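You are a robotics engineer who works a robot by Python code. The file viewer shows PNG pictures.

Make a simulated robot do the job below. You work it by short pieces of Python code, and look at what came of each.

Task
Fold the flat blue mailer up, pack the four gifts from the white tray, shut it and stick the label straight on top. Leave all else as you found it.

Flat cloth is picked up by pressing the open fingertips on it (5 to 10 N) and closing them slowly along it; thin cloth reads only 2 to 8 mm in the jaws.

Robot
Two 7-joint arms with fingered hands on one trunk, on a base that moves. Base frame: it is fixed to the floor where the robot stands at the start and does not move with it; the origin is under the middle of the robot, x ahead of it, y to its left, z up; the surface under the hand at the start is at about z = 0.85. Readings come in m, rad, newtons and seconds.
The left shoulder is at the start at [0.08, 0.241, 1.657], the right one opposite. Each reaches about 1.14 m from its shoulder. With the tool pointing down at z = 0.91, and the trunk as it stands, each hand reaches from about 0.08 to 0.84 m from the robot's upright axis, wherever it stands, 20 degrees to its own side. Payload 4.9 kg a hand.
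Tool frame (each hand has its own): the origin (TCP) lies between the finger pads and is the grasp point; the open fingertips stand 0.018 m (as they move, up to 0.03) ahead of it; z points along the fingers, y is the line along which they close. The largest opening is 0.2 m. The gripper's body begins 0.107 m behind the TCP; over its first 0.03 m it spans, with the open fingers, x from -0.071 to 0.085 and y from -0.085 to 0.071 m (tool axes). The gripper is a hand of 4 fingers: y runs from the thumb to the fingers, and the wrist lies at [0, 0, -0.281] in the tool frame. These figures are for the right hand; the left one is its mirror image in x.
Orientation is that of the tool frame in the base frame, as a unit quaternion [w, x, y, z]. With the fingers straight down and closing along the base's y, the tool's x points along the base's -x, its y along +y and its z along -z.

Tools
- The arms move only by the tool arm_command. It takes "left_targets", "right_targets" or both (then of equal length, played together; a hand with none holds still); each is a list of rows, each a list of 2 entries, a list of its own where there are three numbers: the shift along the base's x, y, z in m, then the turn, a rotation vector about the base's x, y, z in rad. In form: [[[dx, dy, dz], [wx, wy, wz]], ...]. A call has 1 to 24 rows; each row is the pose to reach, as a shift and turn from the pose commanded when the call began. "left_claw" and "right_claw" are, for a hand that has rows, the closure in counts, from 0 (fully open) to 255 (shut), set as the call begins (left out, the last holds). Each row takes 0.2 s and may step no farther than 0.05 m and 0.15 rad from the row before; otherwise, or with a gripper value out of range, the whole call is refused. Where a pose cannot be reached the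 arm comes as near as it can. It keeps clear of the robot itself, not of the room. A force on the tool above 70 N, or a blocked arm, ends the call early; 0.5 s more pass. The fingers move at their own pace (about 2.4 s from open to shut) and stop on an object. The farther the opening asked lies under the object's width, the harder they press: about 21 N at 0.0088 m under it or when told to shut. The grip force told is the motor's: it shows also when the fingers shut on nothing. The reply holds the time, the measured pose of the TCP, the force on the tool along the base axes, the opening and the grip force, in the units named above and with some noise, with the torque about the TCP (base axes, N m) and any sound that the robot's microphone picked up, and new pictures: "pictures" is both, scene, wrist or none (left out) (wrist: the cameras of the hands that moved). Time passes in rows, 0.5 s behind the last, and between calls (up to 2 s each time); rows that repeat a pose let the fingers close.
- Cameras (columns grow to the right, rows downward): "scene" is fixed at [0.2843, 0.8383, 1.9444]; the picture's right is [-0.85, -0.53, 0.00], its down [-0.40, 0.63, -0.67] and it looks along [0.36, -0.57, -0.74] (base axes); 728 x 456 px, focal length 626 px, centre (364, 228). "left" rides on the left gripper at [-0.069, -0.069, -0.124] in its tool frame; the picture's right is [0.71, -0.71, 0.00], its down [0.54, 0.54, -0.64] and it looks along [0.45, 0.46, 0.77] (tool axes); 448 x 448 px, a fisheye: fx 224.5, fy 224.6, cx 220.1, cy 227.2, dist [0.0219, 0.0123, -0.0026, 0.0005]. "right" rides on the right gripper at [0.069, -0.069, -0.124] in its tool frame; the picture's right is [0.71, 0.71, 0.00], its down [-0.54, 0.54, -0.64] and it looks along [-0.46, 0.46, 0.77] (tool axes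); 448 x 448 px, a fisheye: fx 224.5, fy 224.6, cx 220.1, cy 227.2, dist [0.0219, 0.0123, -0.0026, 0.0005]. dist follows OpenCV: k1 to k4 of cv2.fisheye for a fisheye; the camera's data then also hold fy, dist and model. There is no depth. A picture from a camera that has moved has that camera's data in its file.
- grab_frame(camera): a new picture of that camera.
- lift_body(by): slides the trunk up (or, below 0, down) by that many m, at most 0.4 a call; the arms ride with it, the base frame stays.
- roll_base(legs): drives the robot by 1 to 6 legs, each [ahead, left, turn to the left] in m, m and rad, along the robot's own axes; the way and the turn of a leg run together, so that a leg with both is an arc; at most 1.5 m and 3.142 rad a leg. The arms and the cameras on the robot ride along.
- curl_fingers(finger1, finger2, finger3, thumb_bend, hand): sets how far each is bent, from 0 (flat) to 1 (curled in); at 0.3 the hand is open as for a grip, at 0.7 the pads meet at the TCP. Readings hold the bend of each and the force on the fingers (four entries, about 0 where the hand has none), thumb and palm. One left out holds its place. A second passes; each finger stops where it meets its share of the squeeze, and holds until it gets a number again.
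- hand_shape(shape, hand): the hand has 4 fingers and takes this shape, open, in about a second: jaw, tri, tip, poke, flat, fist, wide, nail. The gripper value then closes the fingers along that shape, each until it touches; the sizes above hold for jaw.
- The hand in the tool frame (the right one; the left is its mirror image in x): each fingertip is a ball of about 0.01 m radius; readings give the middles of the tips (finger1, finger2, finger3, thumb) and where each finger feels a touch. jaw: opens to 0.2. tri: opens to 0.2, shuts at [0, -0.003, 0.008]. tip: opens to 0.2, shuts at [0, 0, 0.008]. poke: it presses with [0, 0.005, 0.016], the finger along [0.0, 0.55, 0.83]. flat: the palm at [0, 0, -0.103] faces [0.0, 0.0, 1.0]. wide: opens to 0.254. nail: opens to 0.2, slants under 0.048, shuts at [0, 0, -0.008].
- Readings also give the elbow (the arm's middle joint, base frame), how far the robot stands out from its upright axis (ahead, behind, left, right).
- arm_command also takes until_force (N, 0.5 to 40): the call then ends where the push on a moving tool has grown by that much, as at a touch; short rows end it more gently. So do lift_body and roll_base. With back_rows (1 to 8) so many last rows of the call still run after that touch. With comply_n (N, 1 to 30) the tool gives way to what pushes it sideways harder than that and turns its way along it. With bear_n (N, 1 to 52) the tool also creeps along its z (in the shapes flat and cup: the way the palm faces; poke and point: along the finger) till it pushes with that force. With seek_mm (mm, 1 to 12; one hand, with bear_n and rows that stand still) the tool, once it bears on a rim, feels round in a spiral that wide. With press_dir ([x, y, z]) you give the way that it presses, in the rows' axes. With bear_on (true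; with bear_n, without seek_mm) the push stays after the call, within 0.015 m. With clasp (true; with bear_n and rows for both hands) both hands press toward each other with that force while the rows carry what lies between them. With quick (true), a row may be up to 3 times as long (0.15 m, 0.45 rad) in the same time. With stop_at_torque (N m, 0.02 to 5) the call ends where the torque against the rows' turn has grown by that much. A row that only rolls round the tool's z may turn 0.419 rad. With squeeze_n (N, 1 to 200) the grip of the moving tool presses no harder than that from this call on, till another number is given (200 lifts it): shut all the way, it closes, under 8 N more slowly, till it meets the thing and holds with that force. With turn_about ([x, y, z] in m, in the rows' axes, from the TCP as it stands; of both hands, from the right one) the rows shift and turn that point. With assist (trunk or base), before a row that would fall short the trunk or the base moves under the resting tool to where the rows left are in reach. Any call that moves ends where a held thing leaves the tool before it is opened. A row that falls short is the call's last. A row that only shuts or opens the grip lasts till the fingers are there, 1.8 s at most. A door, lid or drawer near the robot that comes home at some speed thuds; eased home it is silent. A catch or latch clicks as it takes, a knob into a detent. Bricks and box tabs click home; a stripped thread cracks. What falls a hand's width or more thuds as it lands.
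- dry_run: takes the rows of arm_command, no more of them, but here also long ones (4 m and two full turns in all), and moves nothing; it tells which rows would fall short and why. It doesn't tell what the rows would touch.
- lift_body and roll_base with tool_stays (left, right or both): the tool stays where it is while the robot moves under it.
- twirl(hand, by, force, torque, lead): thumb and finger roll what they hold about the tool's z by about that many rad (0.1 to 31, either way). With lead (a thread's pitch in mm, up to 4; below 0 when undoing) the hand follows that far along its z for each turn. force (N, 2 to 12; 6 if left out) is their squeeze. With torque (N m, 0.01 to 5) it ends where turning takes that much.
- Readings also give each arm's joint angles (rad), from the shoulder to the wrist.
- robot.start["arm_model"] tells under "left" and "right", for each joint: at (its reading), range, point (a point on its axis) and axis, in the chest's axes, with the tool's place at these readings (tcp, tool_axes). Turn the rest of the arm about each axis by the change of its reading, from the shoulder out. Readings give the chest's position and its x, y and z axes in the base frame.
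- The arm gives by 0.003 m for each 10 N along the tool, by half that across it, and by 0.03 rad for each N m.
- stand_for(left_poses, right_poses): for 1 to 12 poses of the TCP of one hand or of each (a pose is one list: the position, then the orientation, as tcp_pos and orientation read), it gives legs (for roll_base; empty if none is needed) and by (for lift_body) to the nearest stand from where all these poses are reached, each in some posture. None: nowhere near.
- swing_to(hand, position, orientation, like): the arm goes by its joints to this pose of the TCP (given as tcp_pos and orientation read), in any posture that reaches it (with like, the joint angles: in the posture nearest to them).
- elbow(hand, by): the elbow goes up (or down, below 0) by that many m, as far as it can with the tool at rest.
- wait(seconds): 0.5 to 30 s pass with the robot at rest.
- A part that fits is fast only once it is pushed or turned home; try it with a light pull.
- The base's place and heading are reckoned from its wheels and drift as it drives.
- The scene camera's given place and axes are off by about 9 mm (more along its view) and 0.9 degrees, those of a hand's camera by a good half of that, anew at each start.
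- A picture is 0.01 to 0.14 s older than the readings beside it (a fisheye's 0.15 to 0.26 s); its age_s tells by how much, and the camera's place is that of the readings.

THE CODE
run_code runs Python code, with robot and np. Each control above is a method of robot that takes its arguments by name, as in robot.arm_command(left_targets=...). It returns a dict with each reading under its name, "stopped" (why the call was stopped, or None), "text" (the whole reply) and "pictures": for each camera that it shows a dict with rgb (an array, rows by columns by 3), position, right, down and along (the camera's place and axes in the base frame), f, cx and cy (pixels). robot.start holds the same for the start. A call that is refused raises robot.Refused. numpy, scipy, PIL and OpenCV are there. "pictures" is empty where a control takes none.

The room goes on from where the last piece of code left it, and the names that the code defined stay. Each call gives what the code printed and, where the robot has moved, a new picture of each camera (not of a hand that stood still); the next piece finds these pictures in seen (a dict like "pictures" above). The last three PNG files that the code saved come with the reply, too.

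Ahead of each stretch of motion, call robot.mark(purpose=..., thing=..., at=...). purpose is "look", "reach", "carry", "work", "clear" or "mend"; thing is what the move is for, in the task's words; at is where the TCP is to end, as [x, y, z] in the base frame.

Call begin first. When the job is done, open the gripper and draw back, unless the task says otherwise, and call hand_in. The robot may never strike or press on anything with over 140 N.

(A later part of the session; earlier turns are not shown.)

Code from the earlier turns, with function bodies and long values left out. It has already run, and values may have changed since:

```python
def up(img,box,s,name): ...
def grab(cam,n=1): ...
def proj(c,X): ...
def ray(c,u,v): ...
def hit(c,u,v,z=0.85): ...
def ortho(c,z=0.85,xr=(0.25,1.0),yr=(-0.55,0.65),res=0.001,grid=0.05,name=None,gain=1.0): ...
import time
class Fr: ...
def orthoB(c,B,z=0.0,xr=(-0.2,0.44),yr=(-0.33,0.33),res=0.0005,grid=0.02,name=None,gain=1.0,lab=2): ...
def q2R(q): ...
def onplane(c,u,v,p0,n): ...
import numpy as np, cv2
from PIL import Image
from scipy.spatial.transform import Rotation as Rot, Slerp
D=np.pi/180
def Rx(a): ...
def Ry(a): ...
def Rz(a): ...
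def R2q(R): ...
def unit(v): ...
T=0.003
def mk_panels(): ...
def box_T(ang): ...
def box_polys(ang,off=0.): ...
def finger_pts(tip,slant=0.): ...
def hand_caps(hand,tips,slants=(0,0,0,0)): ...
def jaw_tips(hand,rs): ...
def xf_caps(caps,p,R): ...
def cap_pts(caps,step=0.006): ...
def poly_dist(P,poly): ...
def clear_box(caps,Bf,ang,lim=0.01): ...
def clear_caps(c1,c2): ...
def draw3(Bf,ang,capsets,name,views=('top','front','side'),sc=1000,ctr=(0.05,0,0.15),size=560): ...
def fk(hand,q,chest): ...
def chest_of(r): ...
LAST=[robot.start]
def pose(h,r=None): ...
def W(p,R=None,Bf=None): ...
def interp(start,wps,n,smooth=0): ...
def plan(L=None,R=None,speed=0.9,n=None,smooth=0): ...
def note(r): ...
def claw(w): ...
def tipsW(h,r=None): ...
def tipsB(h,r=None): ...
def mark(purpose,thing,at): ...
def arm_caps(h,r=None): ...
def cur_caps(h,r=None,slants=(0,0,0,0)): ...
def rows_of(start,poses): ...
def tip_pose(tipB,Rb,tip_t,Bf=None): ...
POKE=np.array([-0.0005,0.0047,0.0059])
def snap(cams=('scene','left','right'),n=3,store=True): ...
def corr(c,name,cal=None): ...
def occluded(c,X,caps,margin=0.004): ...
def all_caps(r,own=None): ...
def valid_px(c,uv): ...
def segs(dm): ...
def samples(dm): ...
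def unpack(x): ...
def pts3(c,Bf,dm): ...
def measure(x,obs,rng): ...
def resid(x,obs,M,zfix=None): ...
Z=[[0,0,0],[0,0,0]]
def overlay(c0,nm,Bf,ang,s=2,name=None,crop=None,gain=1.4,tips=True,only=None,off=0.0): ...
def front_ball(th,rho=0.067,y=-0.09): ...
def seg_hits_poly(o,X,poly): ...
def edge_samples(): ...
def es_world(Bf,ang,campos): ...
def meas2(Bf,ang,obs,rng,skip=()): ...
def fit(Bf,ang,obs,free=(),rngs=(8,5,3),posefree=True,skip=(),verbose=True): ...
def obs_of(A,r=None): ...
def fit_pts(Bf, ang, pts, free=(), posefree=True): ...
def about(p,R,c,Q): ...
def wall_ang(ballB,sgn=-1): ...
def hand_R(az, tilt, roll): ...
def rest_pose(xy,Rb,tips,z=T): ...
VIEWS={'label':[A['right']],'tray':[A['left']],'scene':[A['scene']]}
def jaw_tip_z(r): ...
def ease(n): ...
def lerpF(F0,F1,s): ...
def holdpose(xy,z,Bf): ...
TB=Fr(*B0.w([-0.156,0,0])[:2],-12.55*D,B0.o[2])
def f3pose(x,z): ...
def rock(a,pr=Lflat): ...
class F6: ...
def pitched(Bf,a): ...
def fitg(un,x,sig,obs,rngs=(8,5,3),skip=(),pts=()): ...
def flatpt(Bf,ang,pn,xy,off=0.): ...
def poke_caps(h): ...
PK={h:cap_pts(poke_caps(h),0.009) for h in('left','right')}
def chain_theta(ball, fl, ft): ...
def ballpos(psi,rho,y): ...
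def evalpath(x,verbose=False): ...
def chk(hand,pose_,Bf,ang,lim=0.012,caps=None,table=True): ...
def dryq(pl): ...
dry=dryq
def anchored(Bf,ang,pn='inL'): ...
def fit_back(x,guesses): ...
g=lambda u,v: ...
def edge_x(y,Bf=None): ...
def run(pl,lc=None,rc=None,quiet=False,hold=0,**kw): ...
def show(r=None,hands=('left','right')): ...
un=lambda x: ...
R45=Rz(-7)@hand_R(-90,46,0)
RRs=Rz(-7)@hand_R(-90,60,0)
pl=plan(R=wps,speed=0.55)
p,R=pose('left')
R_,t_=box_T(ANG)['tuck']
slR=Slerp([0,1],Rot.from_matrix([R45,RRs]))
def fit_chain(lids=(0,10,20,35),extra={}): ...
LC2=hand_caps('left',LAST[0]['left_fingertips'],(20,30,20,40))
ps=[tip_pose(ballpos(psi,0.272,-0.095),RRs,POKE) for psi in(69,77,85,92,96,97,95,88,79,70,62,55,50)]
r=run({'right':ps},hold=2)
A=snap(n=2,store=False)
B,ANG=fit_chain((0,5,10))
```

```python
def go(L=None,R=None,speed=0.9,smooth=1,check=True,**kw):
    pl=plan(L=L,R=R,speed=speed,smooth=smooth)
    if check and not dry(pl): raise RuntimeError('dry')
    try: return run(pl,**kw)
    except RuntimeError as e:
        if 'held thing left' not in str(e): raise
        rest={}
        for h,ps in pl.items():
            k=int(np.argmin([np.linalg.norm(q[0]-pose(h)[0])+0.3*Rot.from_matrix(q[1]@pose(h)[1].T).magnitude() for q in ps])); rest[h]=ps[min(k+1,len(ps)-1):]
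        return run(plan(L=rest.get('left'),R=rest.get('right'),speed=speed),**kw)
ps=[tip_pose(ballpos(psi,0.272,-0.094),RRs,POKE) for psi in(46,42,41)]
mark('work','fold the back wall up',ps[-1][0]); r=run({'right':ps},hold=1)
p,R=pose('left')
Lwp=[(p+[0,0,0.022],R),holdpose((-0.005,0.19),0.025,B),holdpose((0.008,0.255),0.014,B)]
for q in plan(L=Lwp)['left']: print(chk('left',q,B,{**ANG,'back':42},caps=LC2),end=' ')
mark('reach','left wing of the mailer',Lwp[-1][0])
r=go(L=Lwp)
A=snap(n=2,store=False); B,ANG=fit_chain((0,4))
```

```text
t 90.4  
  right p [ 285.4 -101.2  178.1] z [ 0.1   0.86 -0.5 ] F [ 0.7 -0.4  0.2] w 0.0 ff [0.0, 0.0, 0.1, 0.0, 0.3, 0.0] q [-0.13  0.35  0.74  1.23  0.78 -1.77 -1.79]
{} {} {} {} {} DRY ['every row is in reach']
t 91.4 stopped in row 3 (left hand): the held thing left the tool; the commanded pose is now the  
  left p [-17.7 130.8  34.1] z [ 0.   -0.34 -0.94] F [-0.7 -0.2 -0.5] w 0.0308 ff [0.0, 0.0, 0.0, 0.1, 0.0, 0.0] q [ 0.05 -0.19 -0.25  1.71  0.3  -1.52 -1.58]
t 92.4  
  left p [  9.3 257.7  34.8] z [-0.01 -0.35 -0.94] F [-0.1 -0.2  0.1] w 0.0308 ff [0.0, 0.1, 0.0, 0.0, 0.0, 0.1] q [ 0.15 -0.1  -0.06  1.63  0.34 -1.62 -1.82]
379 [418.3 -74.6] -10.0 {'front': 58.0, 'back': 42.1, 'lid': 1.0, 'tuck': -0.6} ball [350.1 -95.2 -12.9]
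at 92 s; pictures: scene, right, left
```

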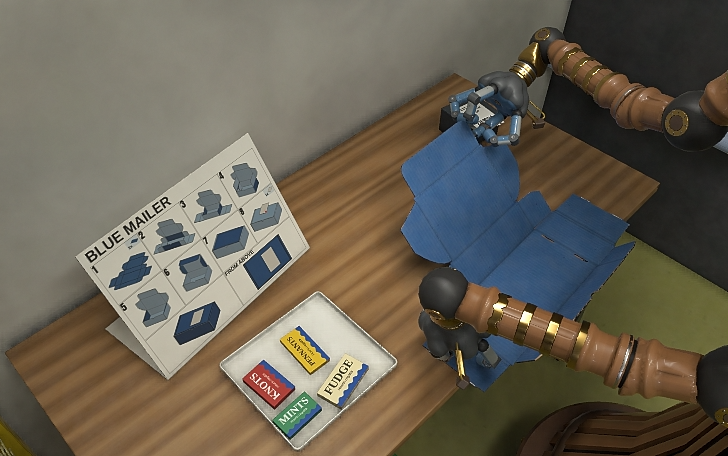

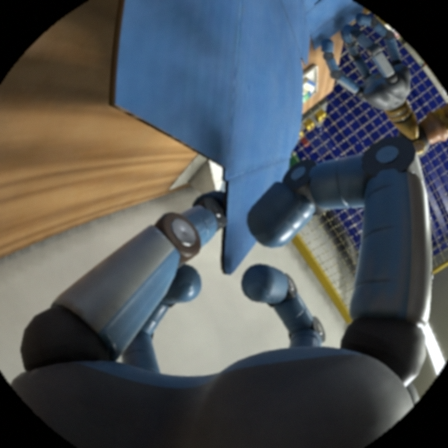

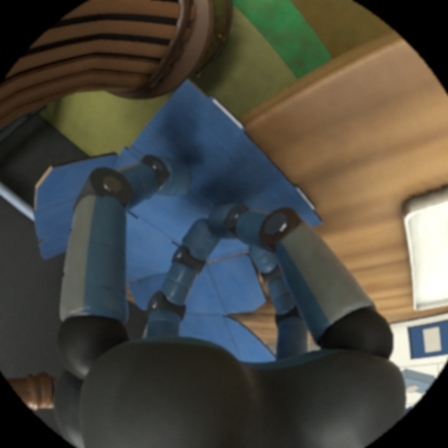

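```python
mark('work','hold the mailer down',holdpose((0.008,0.255),0,B)[0])
r=run(plan(L=[holdpose((0.008,0.255),-0.006,B)],n=3),until_force=3,quiet=True)
r=note(robot.arm_command(left_targets=[Z]*2,bear_n=28,bear_on=True,press_dir=[0,0,-1])); show(r,('left',))
psl=(46,54,63,72,81,90,99,108,117,125,132,137,140)
ps=[tip_pose(ballpos(psi,0.272,-0.092),RRs,POKE) for psi in psl]
for psi,q in list(zip(psl,ps))[5::2]+[(psl[-1],ps[-1])]:
    a={**ANG,'back':chain_theta(ballpos(psi,0.272,0),11,1),'lid':11,'tuck':1}; print(psi,round(a['back']),chk('right',q,B,a),chk('left',pose('left'),B,a,caps=LC2,lim=0.03))
if dry({'right':ps}):
    mark('work','fold the back wall up',ps[-1][0])
    r=run({'right':ps},hold=2)
    A=snap(n=2,store=False); b_,a_=fit_chain((5,12,20))
    overlay(A['scene'],'scene',b_,a_,s=3,crop=(380,100,710,420),name='a.png')
```

```text
t 93.7 stopped in row 3 (left hand): the force on the tool changed by as much as was asked; the c 
  left p [  7.4 256.1  23.2] z [ 0.   -0.34 -0.94] F [ 0.5 -1.2  1.5] w 0.0305 ff [0.7, 0.0, 0.7, 0.0, 0.0, 0.1] q [ 0.14 -0.1  -0.06  1.61  0.32 -1.59 -1.83]
    touch [[-0.0438, -0.0059, 0.02], None, [0.0437, -0.0068, 0.0197], None]
t 94.6  
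  left p [  8.3 256.6  21.5] z [-0.   -0.34 -0.94] F [-1.4  1.8 16. ] w 0.0305 ff [14.5, 0.0, 10.1, 0.0, 0.0, 0.0] q [ 0.14 -0.1  -0.06  1.6   0.32 -1.59 -1.83]
    touch [[-0.0435, -0.0054, 0.0188], None, [0.0424, -0.0034, 0.0189], None]
90 85 {'tuck': (-3.5, 13)} {'outL': (21.7, 6), 'topL': (15.7, 6), 'inL': (-0.4, 2), 'table': (2.6, 2)}
108 103 {'tuck': (-3.5, 13)} {'outL': (21.7, 6), 'topL': (15.7, 6), 'inL': (-0.4, 2), 'table': (2.6, 2)}
125 120 {'tuck': (-3.2, 13)} {'outL': (21.7, 6), 'topL': (15.7, 6), 'inL': (-0.4, 2), 'dustL': (28.5, 4), 'table': (2.6, 2)}
137 132 {'tuck': (-2.8, 13)} {'earBL': (28.9, 5), 'outL': (21.7, 6), 'topL': (15.7, 6), 'inL': (-0.4, 2), 'table': (2.6, 2)}
140 135 {'tuck': (-2.7, 13)} {'earBL': (27.8, 5), 'outL': (21.7, 6), 'topL': (15.7, 6), 'inL': (-0.4, 2), 'table': (2.6, 2)}
DRY ['every row is in reach']
t 98.7  
  right p [-130.7  -98.9  174.8] z [ 0.11  0.86 -0.5 ] F [ 0.5 -0.3  0.8] w 0.0 ff [0.0, 0.0, 0.0, 0.1, 0.8, 0.1] q [-0.18 -0.73  0.38  2.03  1.34 -1.35 -1.71]
    touch [None, None, None, [0.0063, -0.0215, -0.01]]
221 [417.5 -77.3] -9.8 {'front': 58.0, 'back': 133.5, 'lid': 17.1, 'tuck': -6.2} ball [354.9 -89.2 -16.5]
at 99 s; pictures: scene, right, left, a.png
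```

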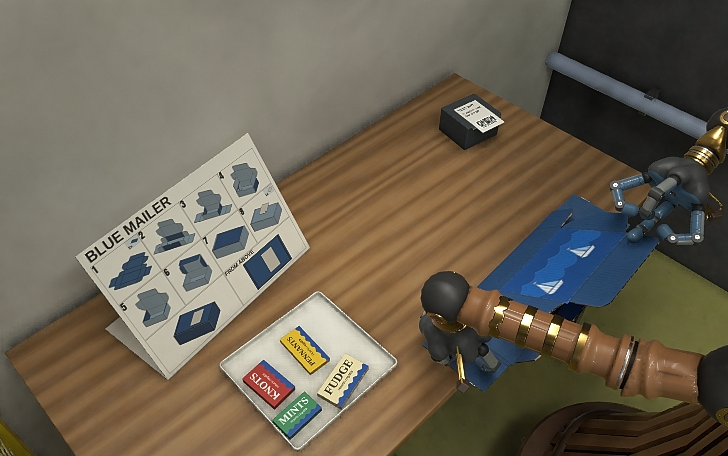

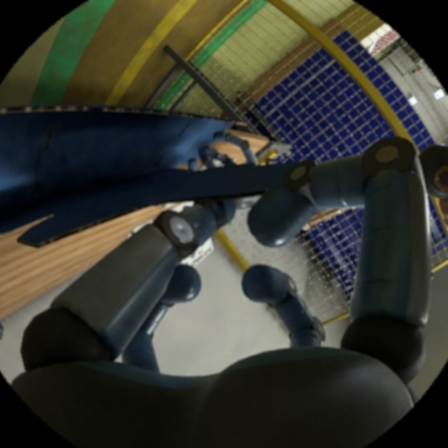

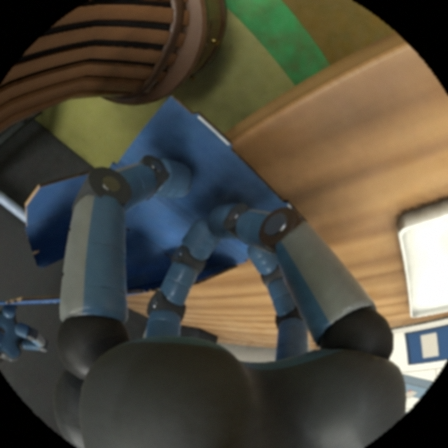

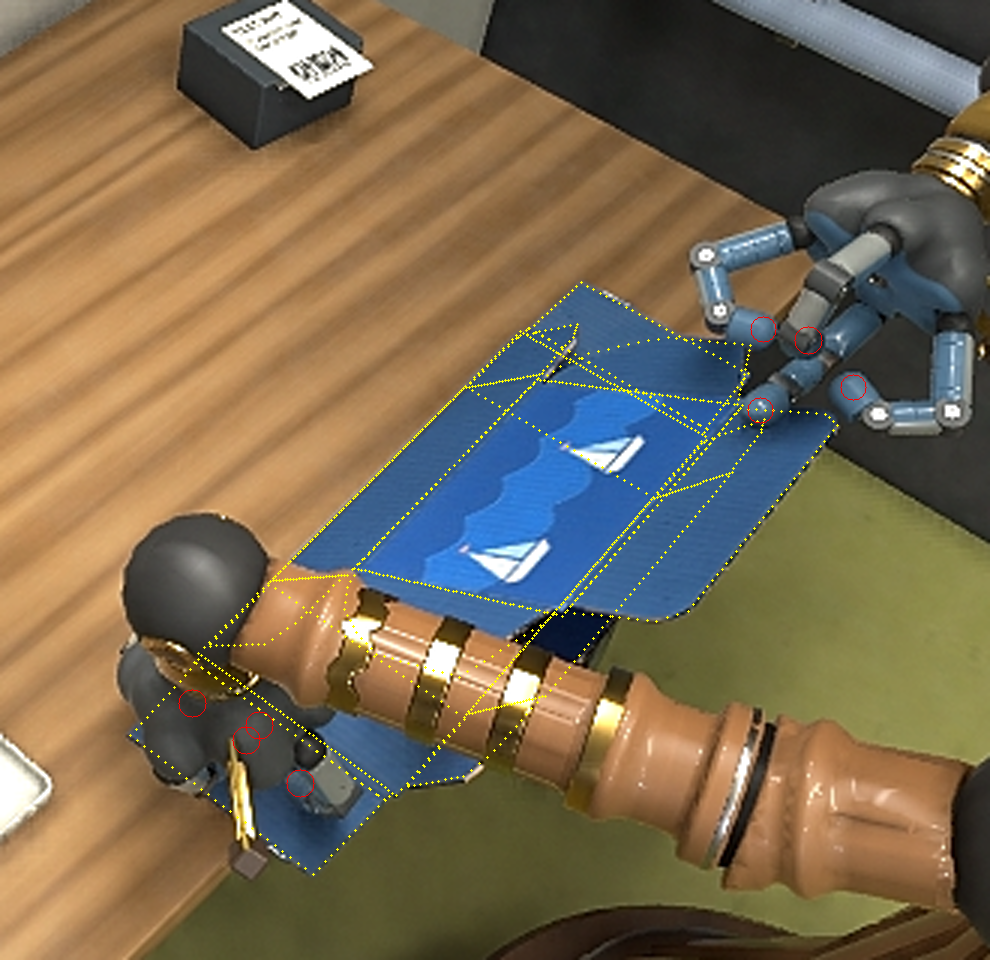

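```python
B=b_
ps=[tip_pose(ballpos(psi,0.272,-0.092),RRs,POKE) for psi in(143,144.5,144.5,144.5,140,132,123,114,105,96,87,79,72,67,64)]
if dry({'right':ps}):
    mark('work','fold the back wall up',ps[2][0])
    r=run({'right':ps},hold=1)
    A=snap(n=2,store=False)
    best=None
    for th,fl in((62,5),(58,10),(68,5),(73,5)):
        b,a=fit(B,{'front':58,'back':th,'lid':fl,'tuck':0},obs_of(A),free=('back','lid','tuck'),rngs=(10,6,3)); n=sum(len(m) for m in meas2(b,a,obs_of(A),1.5))
        if best is None or n>best[0]: best=(n,b,a)
    _,B,ANG=best; R_,t_=box_T(ANG)['tuck']; print(ANG,'ball',np.round(R_.T@(tipsB('right')[3]-t_)*1000,1))
```

```text
DRY ['every row is in reach']
t 102.3  
  right p [202.6 -99.4 248.5] z [ 0.11  0.86 -0.5 ] F [ 0.7 -0.1 -0.7] w 0.0 ff [0.1, 0.1, 0.0, 0.0, 0.2, 0.0] q [-0.29  0.11  0.78  1.65  0.99 -1.82 -1.54]
pose [417.3 -75.7  -9.9] {'back': (65.4, 25), 'lid': (1.0, 33), 'tuck': (3.2, 54)} n [258, 69, 110] med 0.65
pose [417.3 -75.6 -10. ] {'back': (65.4, 25), 'lid': (1.1, 33), 'tuck': (3.0, 51)} n [259, 69, 111] med 0.68
pose [417.2 -75.6 -10. ] {'back': (64.8, 26), 'lid': (4.5, 34), 'tuck': (17.2, 6)} n [210, 71, 94] med 0.64
pose [417.1 -76.3 -10. ] {'back': (65.8, 25), 'lid': (20.1, 7), 'tuck': (-18.4, 7)} n [167, 67, 53] med 0.62
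{'front': 58, 'back': np.float64(65.44065480716132), 'lid': np.float64(1.0332589116578248), 'tuck': np.float64(3.16954309828932)} ball [352.7 -93.9 -15.4]
at 102 s; pictures: scene, right
```

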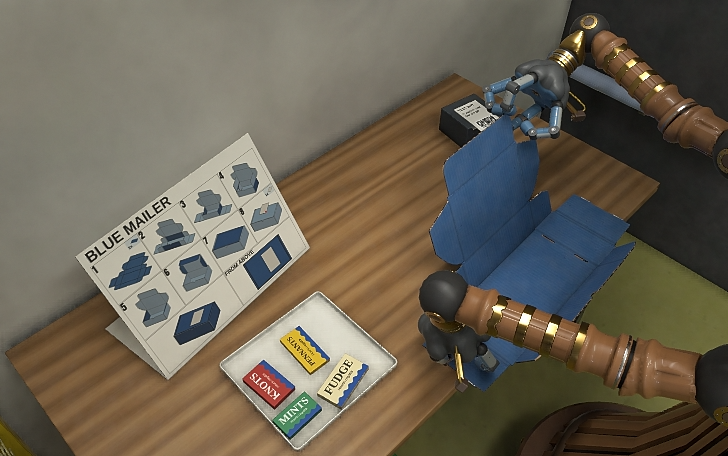

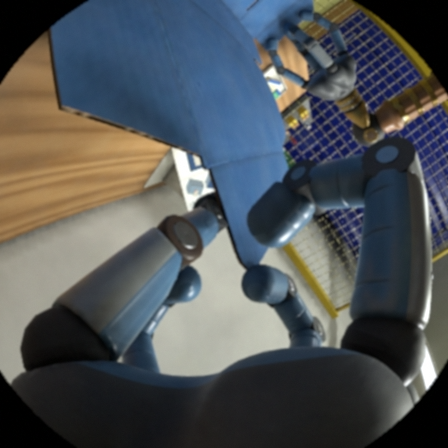

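```python
def PR(az,tilt): return hand_R(az,tilt,az+90)
ps=[tip_pose(ballpos(psi,0.272,y),RRs,POKE) for psi,y in((60,-0.093),(56,-0.096),(52,-0.102),(49,-0.115),(48,-0.14),(48,-0.175))]
ps+=[tip_pose(p,R_,POKE) for p,R_ in(([0.255,-0.215,0.19],Slerp([0,1],Rot.from_matrix([RRs,PR(-75,45)]))(0.3).as_matrix()),([0.23,-0.245,0.165],Slerp([0,1],Rot.from_matrix([RRs,PR(-75,45)]))(0.65).as_matrix()),([0.20,-0.255,0.135],PR(-75,45)))]
for q in ps[4:]: print(chk('right',q,B,{**ANG,'back':57}),end=' ')
dry({'right':ps}); mark('clear','lid of the mailer',ps[-1][0])
r=run({'right':ps})
A=snap(n=2,store=False)
best=None
for th in(48,54,60):
    b,a=fit(B,{'front':58,'back':th,'lid':0,'tuck':0},obs_of(A),free=('back','lid','front'),rngs=(10,6,3)); n=sum(len(m) for m in meas2(b,a,obs_of(A),1.5))
    if best is None or n>best[0]: best=(n,b,a)
_,B,ANG=best
```

```text
{} {} {} {} {} DRY ['every row is in reach']
Traceback (most recent call last):
  File "code52", line 7, in <module>
    r=run({'right':ps})
  File "code45", line 10, in run
    r=note(robot.arm_command(**args,**kw))
           ~~~~~~~~~~~~~~~~~^^^^^^^^^^^^^
Refused: row 8 steps farther than a row can; nothing moved
at 102 s; pictures: scene
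```

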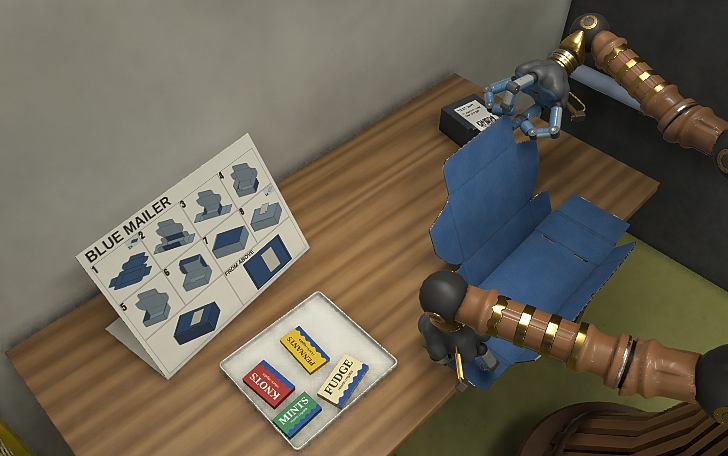

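```python
def subdiv(pl):
    out={h:[] for h in pl}; prev={h:pose(h) for h in pl}
    for i in range(len(list(pl.values())[0])):
        k=max(1,int(np.ceil(max(interp(prev[h],[pl[h][i]],None) for h in pl)/0.985)))
        for h in pl: out[h]+=interp(prev[h],[pl[h][i]],k) if k>1 else [pl[h][i]]; prev[h]=pl[h][i]
    return out
_run0=run
def run(pl,**kw): return _run0(subdiv(pl),**kw)
mark('clear','lid of the mailer',ps[-1][0])
r=run({'right':ps})
A=snap(n=2,store=False)
def multi(Bf,base,guesses,free,rngs=(10,6,3),posefree=True):
    best=None
    for g in guesses:
        b,a=fit(Bf,{**base,**g},obs_of(A),free=free,rngs=rngs,verbose=False,posefree=posefree); n=sum(len(m) for m in meas2(b,a,obs_of(A),1.5))
        if best is None or n>best[0]: best=(n,b,a)
    n,b,a=best; print('n',n,np.round(b.o[:2]*1000,1),round(b.th/D,1),{k:round(float(v),1) for k,v in a.items()}); return b,a
B,ANG=multi(B,{'front':58,'lid':0,'tuck':0},[{'back':t} for t in(46,52,58,63)],('back','lid','front'))
```

```text
t 105.6  
  right p [ 201.7 -263.2  134.1] z [-0.18  0.69 -0.7 ] F [-0.2  0.4  1. ] w 0.0 ff [0.1, 0.0, 0.0, 0.1, 0.1, 0.0] q [ 0.36  0.36  0.32  1.16  0.51 -2.02 -2.18]
n 448 [417.4 -75.8] -10.0 {'front': 57.5, 'lid': 1.8, 'tuck': 0.0, 'back': 56.5}
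at 106 s; pictures: scene, right
```

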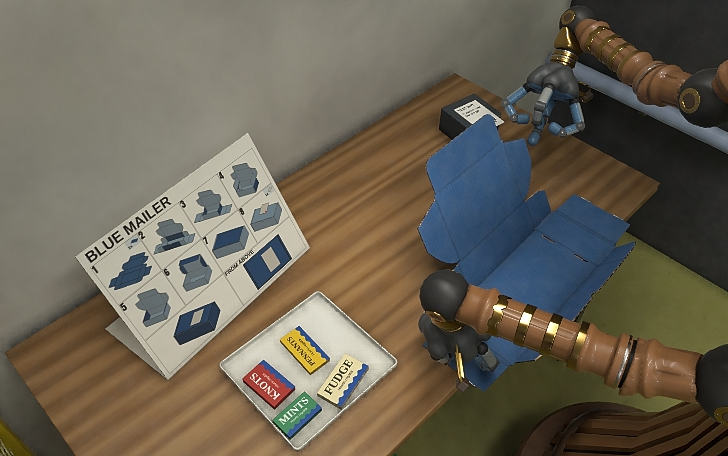

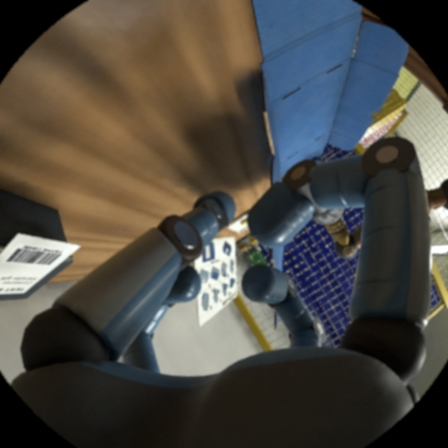

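```python
VIEWS['label'].append(A['right'])
def ear_ball(ang,ear,beta,s=0.060,h=0.045,off=0.012):
    sx=-1 if ear[3]=='F' else 1; sy=1 if ear[4]=='L' else -1
    R,t=box_T({**ang,ear:beta})[ear]; return R@np.array([sx*(0.0814+h),sy*(0.128+s),-off])+t
def dp_orient(hand,balls,states,azs,tilts,R0=None,skip=lambda i:(),other=None,wsm=1.0,pref=None,need=0.010):
    Pp,Rr,I=PK[hand]; G=[(a,t) for a in azs for t in tilts]; Rs=np.array([PR(a,t) for a,t in G]); cost=np.zeros((len(balls),len(G))); clr=cost.copy()
    for i,b in enumerate(balls):
        Pl=np.einsum('gij,pj->gpi',Rs,Pp-POKE)+b; F=Pl.reshape(-1,3); d=np.where(F[:,0]>-0.06,F[:,2],9)
        for st_ in states[i]:
            for n,poly in box_polys(st_).items():
                if np.linalg.norm(poly.mean(0)-b)>0.33: continue
                d=np.minimum(d,poly_dist(F,poly)-T/2)
        d=d.reshape(len(G),-1)-Rr; nd=np.where(I==14,-0.003,np.where(I==13,0.002,need))
        clr[i]=(d-nd+need).min(1); cost[i]=(np.maximum(need-clr[i],0)*200)**2
        if pref: cost[i]+=np.array([pref(a,t) for a,t in G])
    q=Rot.from_matrix(Rs).as_quat(); Dm=2*np.arccos(np.clip(np.abs(q@q.T),0,1)); Tm=(Dm*3*wsm)**2
    acc=cost[0]+(0 if R0 is None else ((Rot.from_matrix(Rs)*Rot.from_matrix(R0).inv()).magnitude()*1.0)**2); bp=[]
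    for i in range(1,len(balls)):
        M=acc[:,None]+Tm; bp.append(M.argmin(0)); acc=M.min(0)+cost[i]
    k=[acc.argmin()]
    for b in bp[::-1]: k.append(b[k[-1]])
    k=k[::-1]; print([(G[j],round(clr[i,j]*1000)) for i,j in enumerate(k)]); return [Rs[j] for j in k]
def ear_plan(ang,ear,betas,h=0.045,dw=14):
    w='front' if ear[3]=='F' else 'back'; balls=[]; states=[]
    for b in betas:
        d=0 if b<0 else (dw*np.cos(b*D) if b<90 else 0.7*dw*np.cos(b*D))*min(1,b/12)
        a={**ang,w:ang[w]+d}
        if b<0: balls.append(ear_ball(a,ear,0,h=h,off=0.012-b/1000)); states.append([a])
        else: balls.append(ear_ball(a,ear,b,h=h)); states.append([{**a,ear:b}])
    return balls,states
betas=[-10,0,12,35,58,80,100,118,130]
bB,sB=ear_plan(ANG,'earBR',betas,h=0.048,dw=17)
bF,sF=ear_plan(ANG,'earFR',betas,h=0.048,dw=13)
print(np.round(np.array(bB)*1000)); print(np.round(np.array(bF)*1000))
t0=time.time()
oB=dp_orient('right',bB,sB,range(-150,-20,15),(5,15,25,35,45),pref=lambda a,t:(max(0,a+80)/40)**2*0.3)
oF=dp_orient('right',bF,sF,range(-170,-50,15),(5,15,25,35,45)); print(time.time()-t0)
```

```text
[[ 126. -188.   29.]
 [ 118. -188.   34.]
 [  95. -189.   47.]
 [  75. -184.   54.]
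 [  61. -170.   63.]
 [  57. -150.   71.]
 [  60. -129.   76.]
 [  66. -110.   75.]
 [  73.  -99.   73.]]
[[-126. -188.   30.]
 [-118. -188.   35.]
 [ -97. -189.   46.]
 [ -77. -184.   55.]
 [ -62. -170.   63.]
 [ -57. -150.   71.]
 [ -58. -129.   75.]
 [ -63. -110.   75.]
 [ -69.  -99.   72.]]
[((-75, 45), 10), ((-75, 45), 10), ((-75, 45), 12), ((-90, 45), 13), ((-105, 45), 13), ((-105, 45), 13), ((-105, 45), 12), ((-105, 35), 11), ((-105, 35), 9)]
[((-125, 45), 11), ((-125, 45), 13), ((-125, 45), 13), ((-125, 45), 13), ((-125, 45), 13), ((-125, 45), 13), ((-125, 45), 13), ((-125, 45), 12), ((-125, 45), 12)]
0.8459513187408447
at 106 s; pictures: none, as the robot has not moved
```

```python
xh=edge_x(0.06)+0.021
p,R=pose('left')
Lwp=[(p+[0,0,0.024],R),holdpose((xh+0.01,0.14),0.028,B),holdpose((xh,0.06),0.016,B)]
Rwp=[tip_pose([0.165,-0.235,0.06],PR(-78,43),POKE),tip_pose([0.137,-0.200,0.030],PR(-78,43),POKE)]
pl=plan(L=Lwp,R=Rwp,smooth=1)
print([chk('left',q,B,ANG,caps=LC2) for q in pl['left']],[chk('right',q,B,ANG) for q in pl['right']])
azs=[-78,-78,-80,-90,-98,-104,-106,-108,-108]
sw=[tip_pose(b,PR(a,43 if i<7 else 39),POKE) for i,(b,a) in enumerate(zip(bB,azs))]
back=[tip_pose(ear_ball(ANG,'earBR',b,h=0.05),PR(-108,40),POKE) for b in(115,90,68)]+[tip_pose([0.06,-0.195,0.085],PR(-110,40),POKE)]
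print([chk('right',q,B,s_[0],lim=0.008) for q,s_ in zip(sw,sB)])
dry({'right':pl['right']+sw+back})
mark('reach','right ears of the mailer',pl['right'][-1][0])
r=go(L=Lwp,R=Rwp,quiet=True)
r=run(plan(L=[holdpose((xh,0.06),-0.006,B)],n=3),until_force=3,quiet=True)
r=note(robot.arm_command(left_targets=[Z]*2,bear_n=26,bear_on=True,press_dir=[0,0,-1]))
A=snap(n=2,store=False); b_,a_=multi(B,ANG,[{}],('back','front'),rngs=(6,3))
```

```text
[{}, {}, {}, {}, {}] [{}, {}, {}, {'dustR': (5.1, 5)}, {'dustR': (5.1, 5)}]
[{}, {'earBR': (-0.4, 14)}, {'earBR': (-0.4, 14)}, {'earBR': (-0.4, 14)}, {'earBR': (-0.3, 14)}, {'earBR': (-0.2, 14)}, {'earBR': (-0.1, 14)}, {'earBR': (0.0, 14)}, {'earBR': (0.1, 14)}]
DRY ['every row is in reach']
DRY ['every row is in reach']
t 106.6 stopped in row 3 (left hand): the held thing left the tool; the commanded pose is now the  
  left p [  3.9 218.9  33. ] z [-0.   -0.33 -0.94] F [ 0.2 -0.6  0.6] w 0.0306 ff [0.1, 0.1, 0.0, 0.1, 0.1, 0.0] q [ 0.1  -0.14 -0.11  1.67  0.32 -1.59 -1.74]
  right p [ 186.7 -252.4  102.3] z [-0.17  0.67 -0.72] F [0.8 0.6 0.6] w 0.0 ff [0.0, 0.0, 0.0, 0.0, 0.0, 0.0] q [ 0.35  0.31  0.31  1.17  0.51 -1.96 -2.19]
t 110.0 stopped in row 3 (left hand): the force on the tool changed by as much as was asked; the c 
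  left p [-21.  63.  22.] z [ 0.   -0.34 -0.94] F [ 0.1 -0.4 -0.2] w 0.03 ff [0.1, 0.1, 0.1, 0.1, 0.1, 0.0] q [-0.04 -0.18 -0.32  1.67  0.29 -1.44 -1.42]
n 408 [417.1 -79.5] -9.9 {'front': 57.0, 'lid': 1.8, 'tuck': 0.0, 'back': 56.2}
at 111 s; pictures: scene, right, left
```

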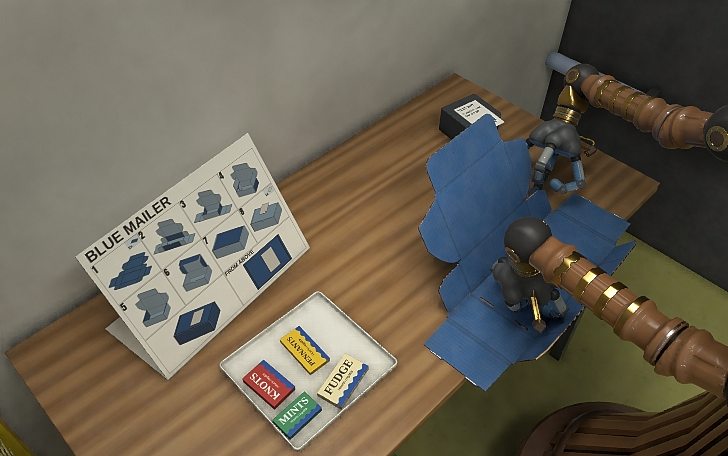

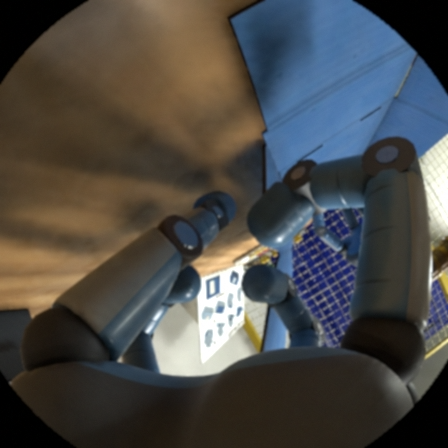

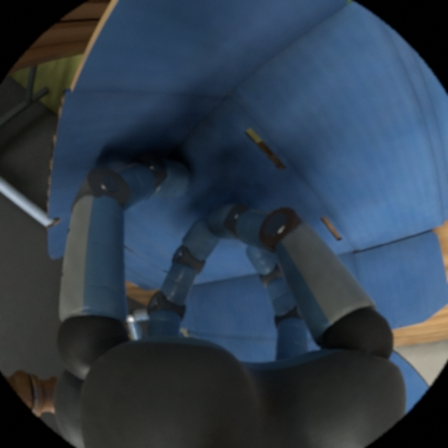

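```python
src=open('lib4.py').read().replace("/(0.7 if nm=='scene' else 1.2))","/(0.7 if nm=='scene' else np.hypot(1.0,0.002*c['f']/np.linalg.norm(X[i]-c['position'],axis=1))))")
exec(src[src.index('def fit(Bf'):src.index('def obs_of')])
B,ANG=multi(b_,a_,[{}],('back','front'),rngs=(6,3))
sw=[tip_pose(b,PR(a,43 if i<7 else 39),POKE) for i,(b,a) in enumerate(zip(bB,azs))]
mark('work','fold the back right ear in',sw[-1][0])
r=run({'right':sw},hold=1)
A=snap(n=2,store=False); b_,a_=multi(B,ANG,[{'earBR':e,'back':w} for e in(115,130) for w in(48,58)],('back','earBR'),rngs=(8,4),posefree=False)
overlay(A['scene'],'scene',b_,a_,s=4,crop=(420,120,660,340),name='a.png');
```

```text
n 412 [416.9 -79.6] -9.8 {'front': 57.1, 'lid': 1.8, 'tuck': 0.0, 'back': 56.1}
t 114.2  
  right p [  69.9 -108.1   74.2] z [ 0.19  0.6  -0.77] F [ 0.4 -0.7  1.2] w 0.0 ff [0.0, 0.0, 0.0, 0.0, 0.8, 0.0] q [ 0.22 -0.28  0.1   1.78  0.71 -1.41 -1.49]
    touch [None, None, None, [-0.0056, -0.0004, 0.0189]]
n 388 [416.9 -79.6] -9.8 {'front': 57.1, 'lid': 1.8, 'tuck': 0.0, 'back': 51.1, 'earBR': 123.5}
at 114 s; pictures: scene, right, a.png
```

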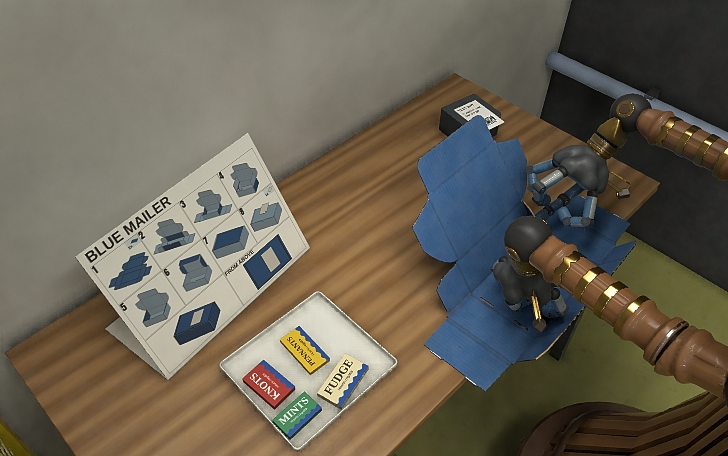

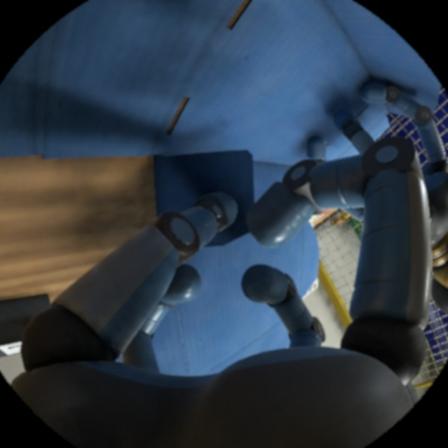

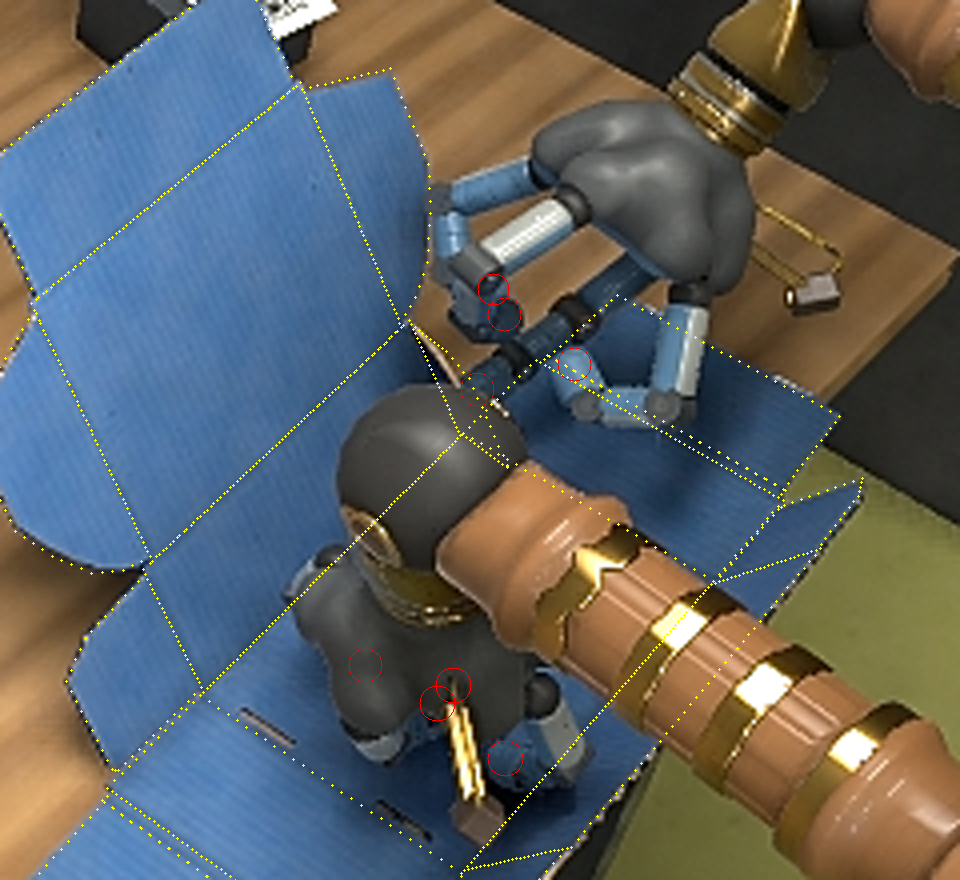

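```python
aw={**ANG,'back':50}
ps=[tip_pose(ear_ball(aw,'earBR',b,h=0.048),PR(-108,39),POKE) for b in(135,139)]
ps+=[tip_pose(ear_ball(ANG,'earBR',b,h=0.05),PR(-108,40),POKE) for b in(118,92,68)]
ps+=[tip_pose(p_,PR(a,42),POKE) for p_,a in(([0.045,-0.195,0.085],-112),([0.0,-0.215,0.088],-116),([-0.045,-0.226,0.082],-120),([-0.09,-0.228,0.068],-123),([-0.128,-0.222,0.048],-125),([-0.136,-0.202,0.032],-125))]
print([chk('right',q,B,{**ANG,'earBR':60},lim=0.008) for q in ps[5:]])
azF=[-125,-125,-125,-124,-120,-114,-108,-102,-98,-96]
bF,sF=ear_plan(ANG,'earFR',betas+[137],h=0.048,dw=13)
swF=[tip_pose(b,PR(a,42),POKE) for b,a in zip(bF,azF)]
print([chk('right',q,B,{**s_[0],'earBR':70},lim=0.008) for q,s_ in zip(swF,sF)])
print(clear_caps(xf_caps(LC2,*pose('left')),xf_caps(poke_caps('right'),*swF[-1])))
if dry({'right':ps+swF}):
    mark('reach','front right ear of the mailer',ps[-1][0]); r=run({'right':ps})
    A=snap(n=2,store=False); b_,a_=multi(B,ANG,[{'earBR':e} for e in(45,55,65,75,85)],('back','earBR'),rngs=(8,4),posefree=False)
    overlay(A['scene'],'scene',b_,a_,s=4,crop=(420,120,660,340),name='a.png')
```

```text
[{}, {}, {}, {}, {}, {}]
[{}, {'earFR': (0.3, 14)}, {'earFR': (0.3, 14)}, {'earFR': (0.2, 14)}, {'earFR': (-0.0, 14)}, {'earFR': (-0.1, 14)}, {'earFR': (-0.2, 14)}, {'earFR': (-0.3, 14)}, {'earFR': (-0.3, 14)}, {'earFR': (-0.3, 14)}]
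(np.float64(106.6), 18, 4)
DRY ['every row is in reach']
t 117.2  
  right p [-144.6 -208.4   32.8] z [ 0.39  0.54 -0.75] F [ 0.3 -0.6  0.4] w 0.0 ff [0.0, 0.0, 0.0, 0.0, 0.0, 0.0] q [ 0.18 -0.76  0.33  1.86  1.06 -1.08 -1.69]
n 421 [416.9 -79.6] -9.8 {'front': 57.1, 'lid': 1.8, 'tuck': 0.0, 'back': 51.0, 'earBR': 71.7}
at 117 s; pictures: scene, right, a.png
```

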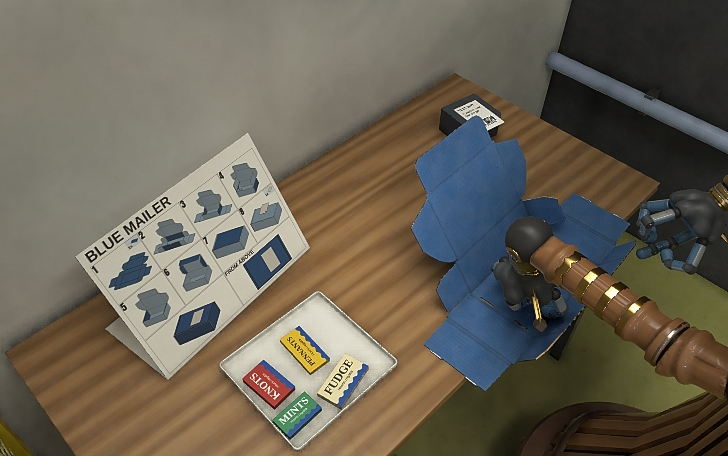

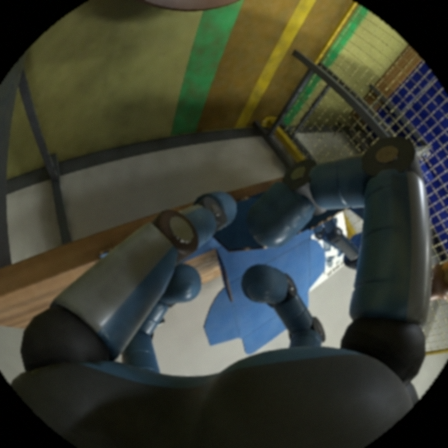

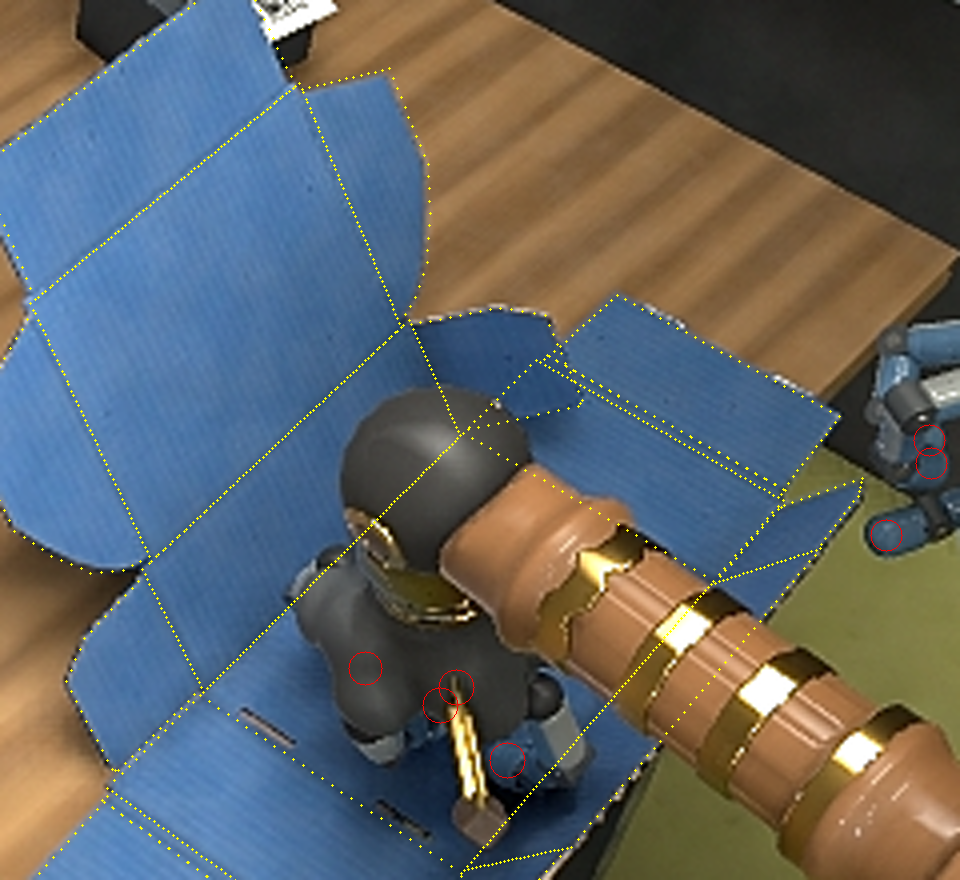

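```python
ANG=a_
mark('work','fold the front right ear in',swF[-1][0])
r=run({'right':swF},hold=1)
ps=[tip_pose(ear_ball(ANG,'earFR',b,h=0.05),PR(-96,42),POKE) for b in(118,92,68)]
ps+=[tip_pose(p_,PR(a,t),POKE) for p_,a,t in(([-0.045,-0.20,0.08],-94,40),([-0.02,-0.24,0.07],-92,37),([0.005,-0.278,0.055],-90,34),([0.028,-0.31,0.038],-90,32),([0.04,-0.325,0.022],-90,32))]
dry({'right':ps}); mark('reach','right wing of the mailer',ps[-1][0]); r=run({'right':ps})
A=snap(n=2,store=False); B,ANG=multi(B,ANG,[{'earFR':e,'front':f} for e in(60,72) for f in(50,58)],('back','earBR','front','earFR'),rngs=(8,4))
Image.fromarray(np.hstack([overlay(A['scene'],'scene',B,ANG,s=4,crop=(420,120,660,344)),overlay(A['right'],'right',B,ANG)])).save('a.png')
```

```text
t 119.7  
  right p [-71.3 -98.3  72.8] z [ 0.07  0.67 -0.74] F [ 0.  -0.7 -0.6] w 0.0 ff [0.1, 0.0, 0.1, 0.0, 0.6, 0.0] q [-0.15 -0.54  0.3   1.89  0.91 -1.34 -1.61]
    touch [None, None, None, [0.0062, 0.0006, 0.0193]]
DRY ['every row is in reach']
t 121.9  
  right p [  39.3 -332.4   23.2] z [ 0.    0.53 -0.85] F [-0.2  0.8  0.2] w 0.0 ff [0.1, 0.0, 0.0, 0.1, 0.0, 0.0] q [-0.36 -0.07  1.11  1.47  0.52 -1.75 -2.15]
n 369 [417.2 -80.1] -9.8 {'front': 61.8, 'lid': 1.8, 'tuck': 0.0, 'back': 49.9, 'earBR': 72.1, 'earFR': 292.9}
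at 122 s; pictures: scene, right, a.png
```

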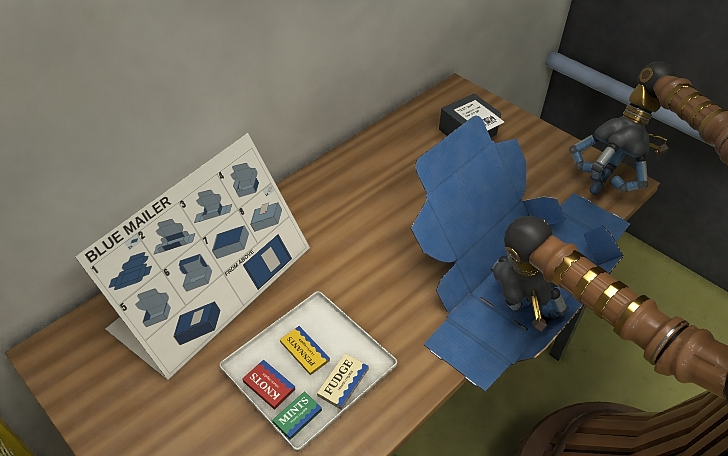

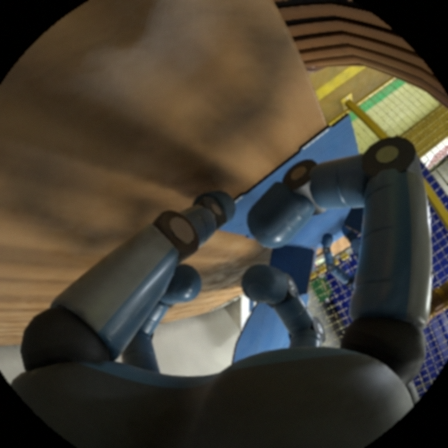

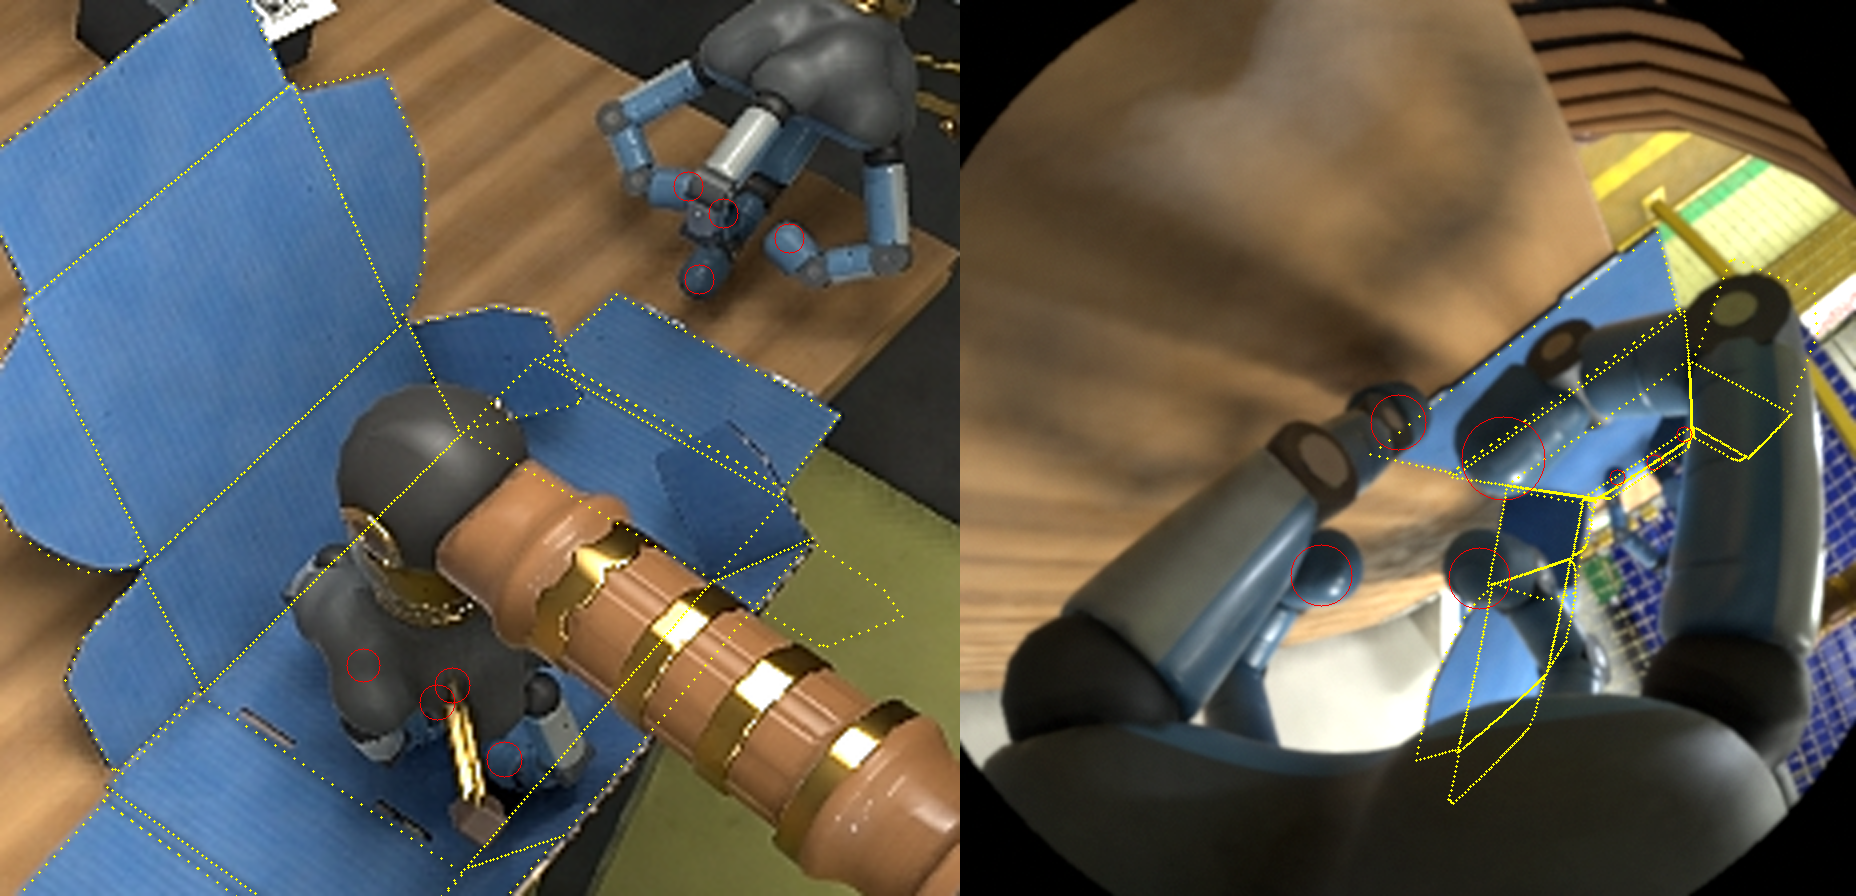

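```python
src=open('lib4.py').read().replace("/(0.7 if nm=='scene' else 1.2))","/(0.7 if nm=='scene' else np.hypot(1.0,0.002*c['f']/np.linalg.norm(X[i]-c['position'],axis=1))))").replace("s=least_squares(res,x,args=(M,),loss='cauchy'); x=s.x","s=least_squares(res,x,args=(M,),loss='cauchy',bounds=(x0-np.r_[30,30,10,[16]*len(free)],x0+np.r_[30,30,10,[16]*len(free)])); x=s.x")
exec(src[src.index('def fit(Bf'):src.index('def obs_of')])
B,ANG=multi(B,{**ANG,'earFR':70},[{'earFR':e,'front':f} for e in(62,72) for f in(56,62)],('back','earBR','front','earFR'),rngs=(6,3))
Lflat=pose('left')
ps=[about(*Lflat,TB.o,TB.R@Ry(-a)@TB.R.T) for a in (3,8,13,18,21,22)]
if dry({'left':ps}):
    mark('work','tip the mailer to lift its right wing',ps[-1][0])
    r=run({'left':ps},hold=1,bear_n=13,bear_on=True,press_dir=[0,0,-1])
    A=snap(n=2,store=False)
    un=lambda x:(pitched(Fr(x[0]/1000,x[1]/1000,x[2]*D,B.o[2]),x[3]),{**ANG,'back':x[4],'outR':x[5]})
    xx=fitg(un,[*(B.o[:2]*1000),B.th/D,21,ANG['back']+3,-2],np.array([4,4,2,4,10,5]),obs_of(A),rngs=(12,7,4))
    Bp,ap=un(xx)
    for xy in((40,-297),(60,-297)): print(np.round(B.l(flatpt(Bp,ap,'inR',xy))*1000,1))
    print(np.round(tipsB('right')[3]*1000,1))
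    Image.fromarray(np.hstack([overlay(A['scene'],'scene',Bp,ap,s=4,crop=(420,120,660,344)),overlay(A['right'],'right',Bp,ap)])).save('a.png')
```

```text
n 366 [417.1 -80.1] -9.8 {'front': 61.7, 'lid': 1.8, 'tuck': 0.0, 'back': 49.8, 'earBR': 74.1, 'earFR': 76.5}
DRY ['every row is in reach']
t 123.6  
  left p [-34.3  64.5  26.3] z [ 0.34 -0.36 -0.87] F [-7.3 -1.4 19.3] w 0.0261 ff [15.8, 0.0, 5.3, 0.0, 0.0, 0.1] q [-0.07 -0.4  -0.26  1.8   0.26 -1.01 -1.62]
    touch [[-0.0383, -0.0067, 0.0177], None, [0.0411, -0.01, 0.0201], None]
fit [416.5 -79.6  -9.6  19.8  49.6  -0.3] [302, 82, 39] med 0.91
[  34.2 -296.1   34.4]
[  53.  -296.    41.2]
[  38.7 -328.5   16.2]
at 124 s; pictures: scene, left, a.png
```

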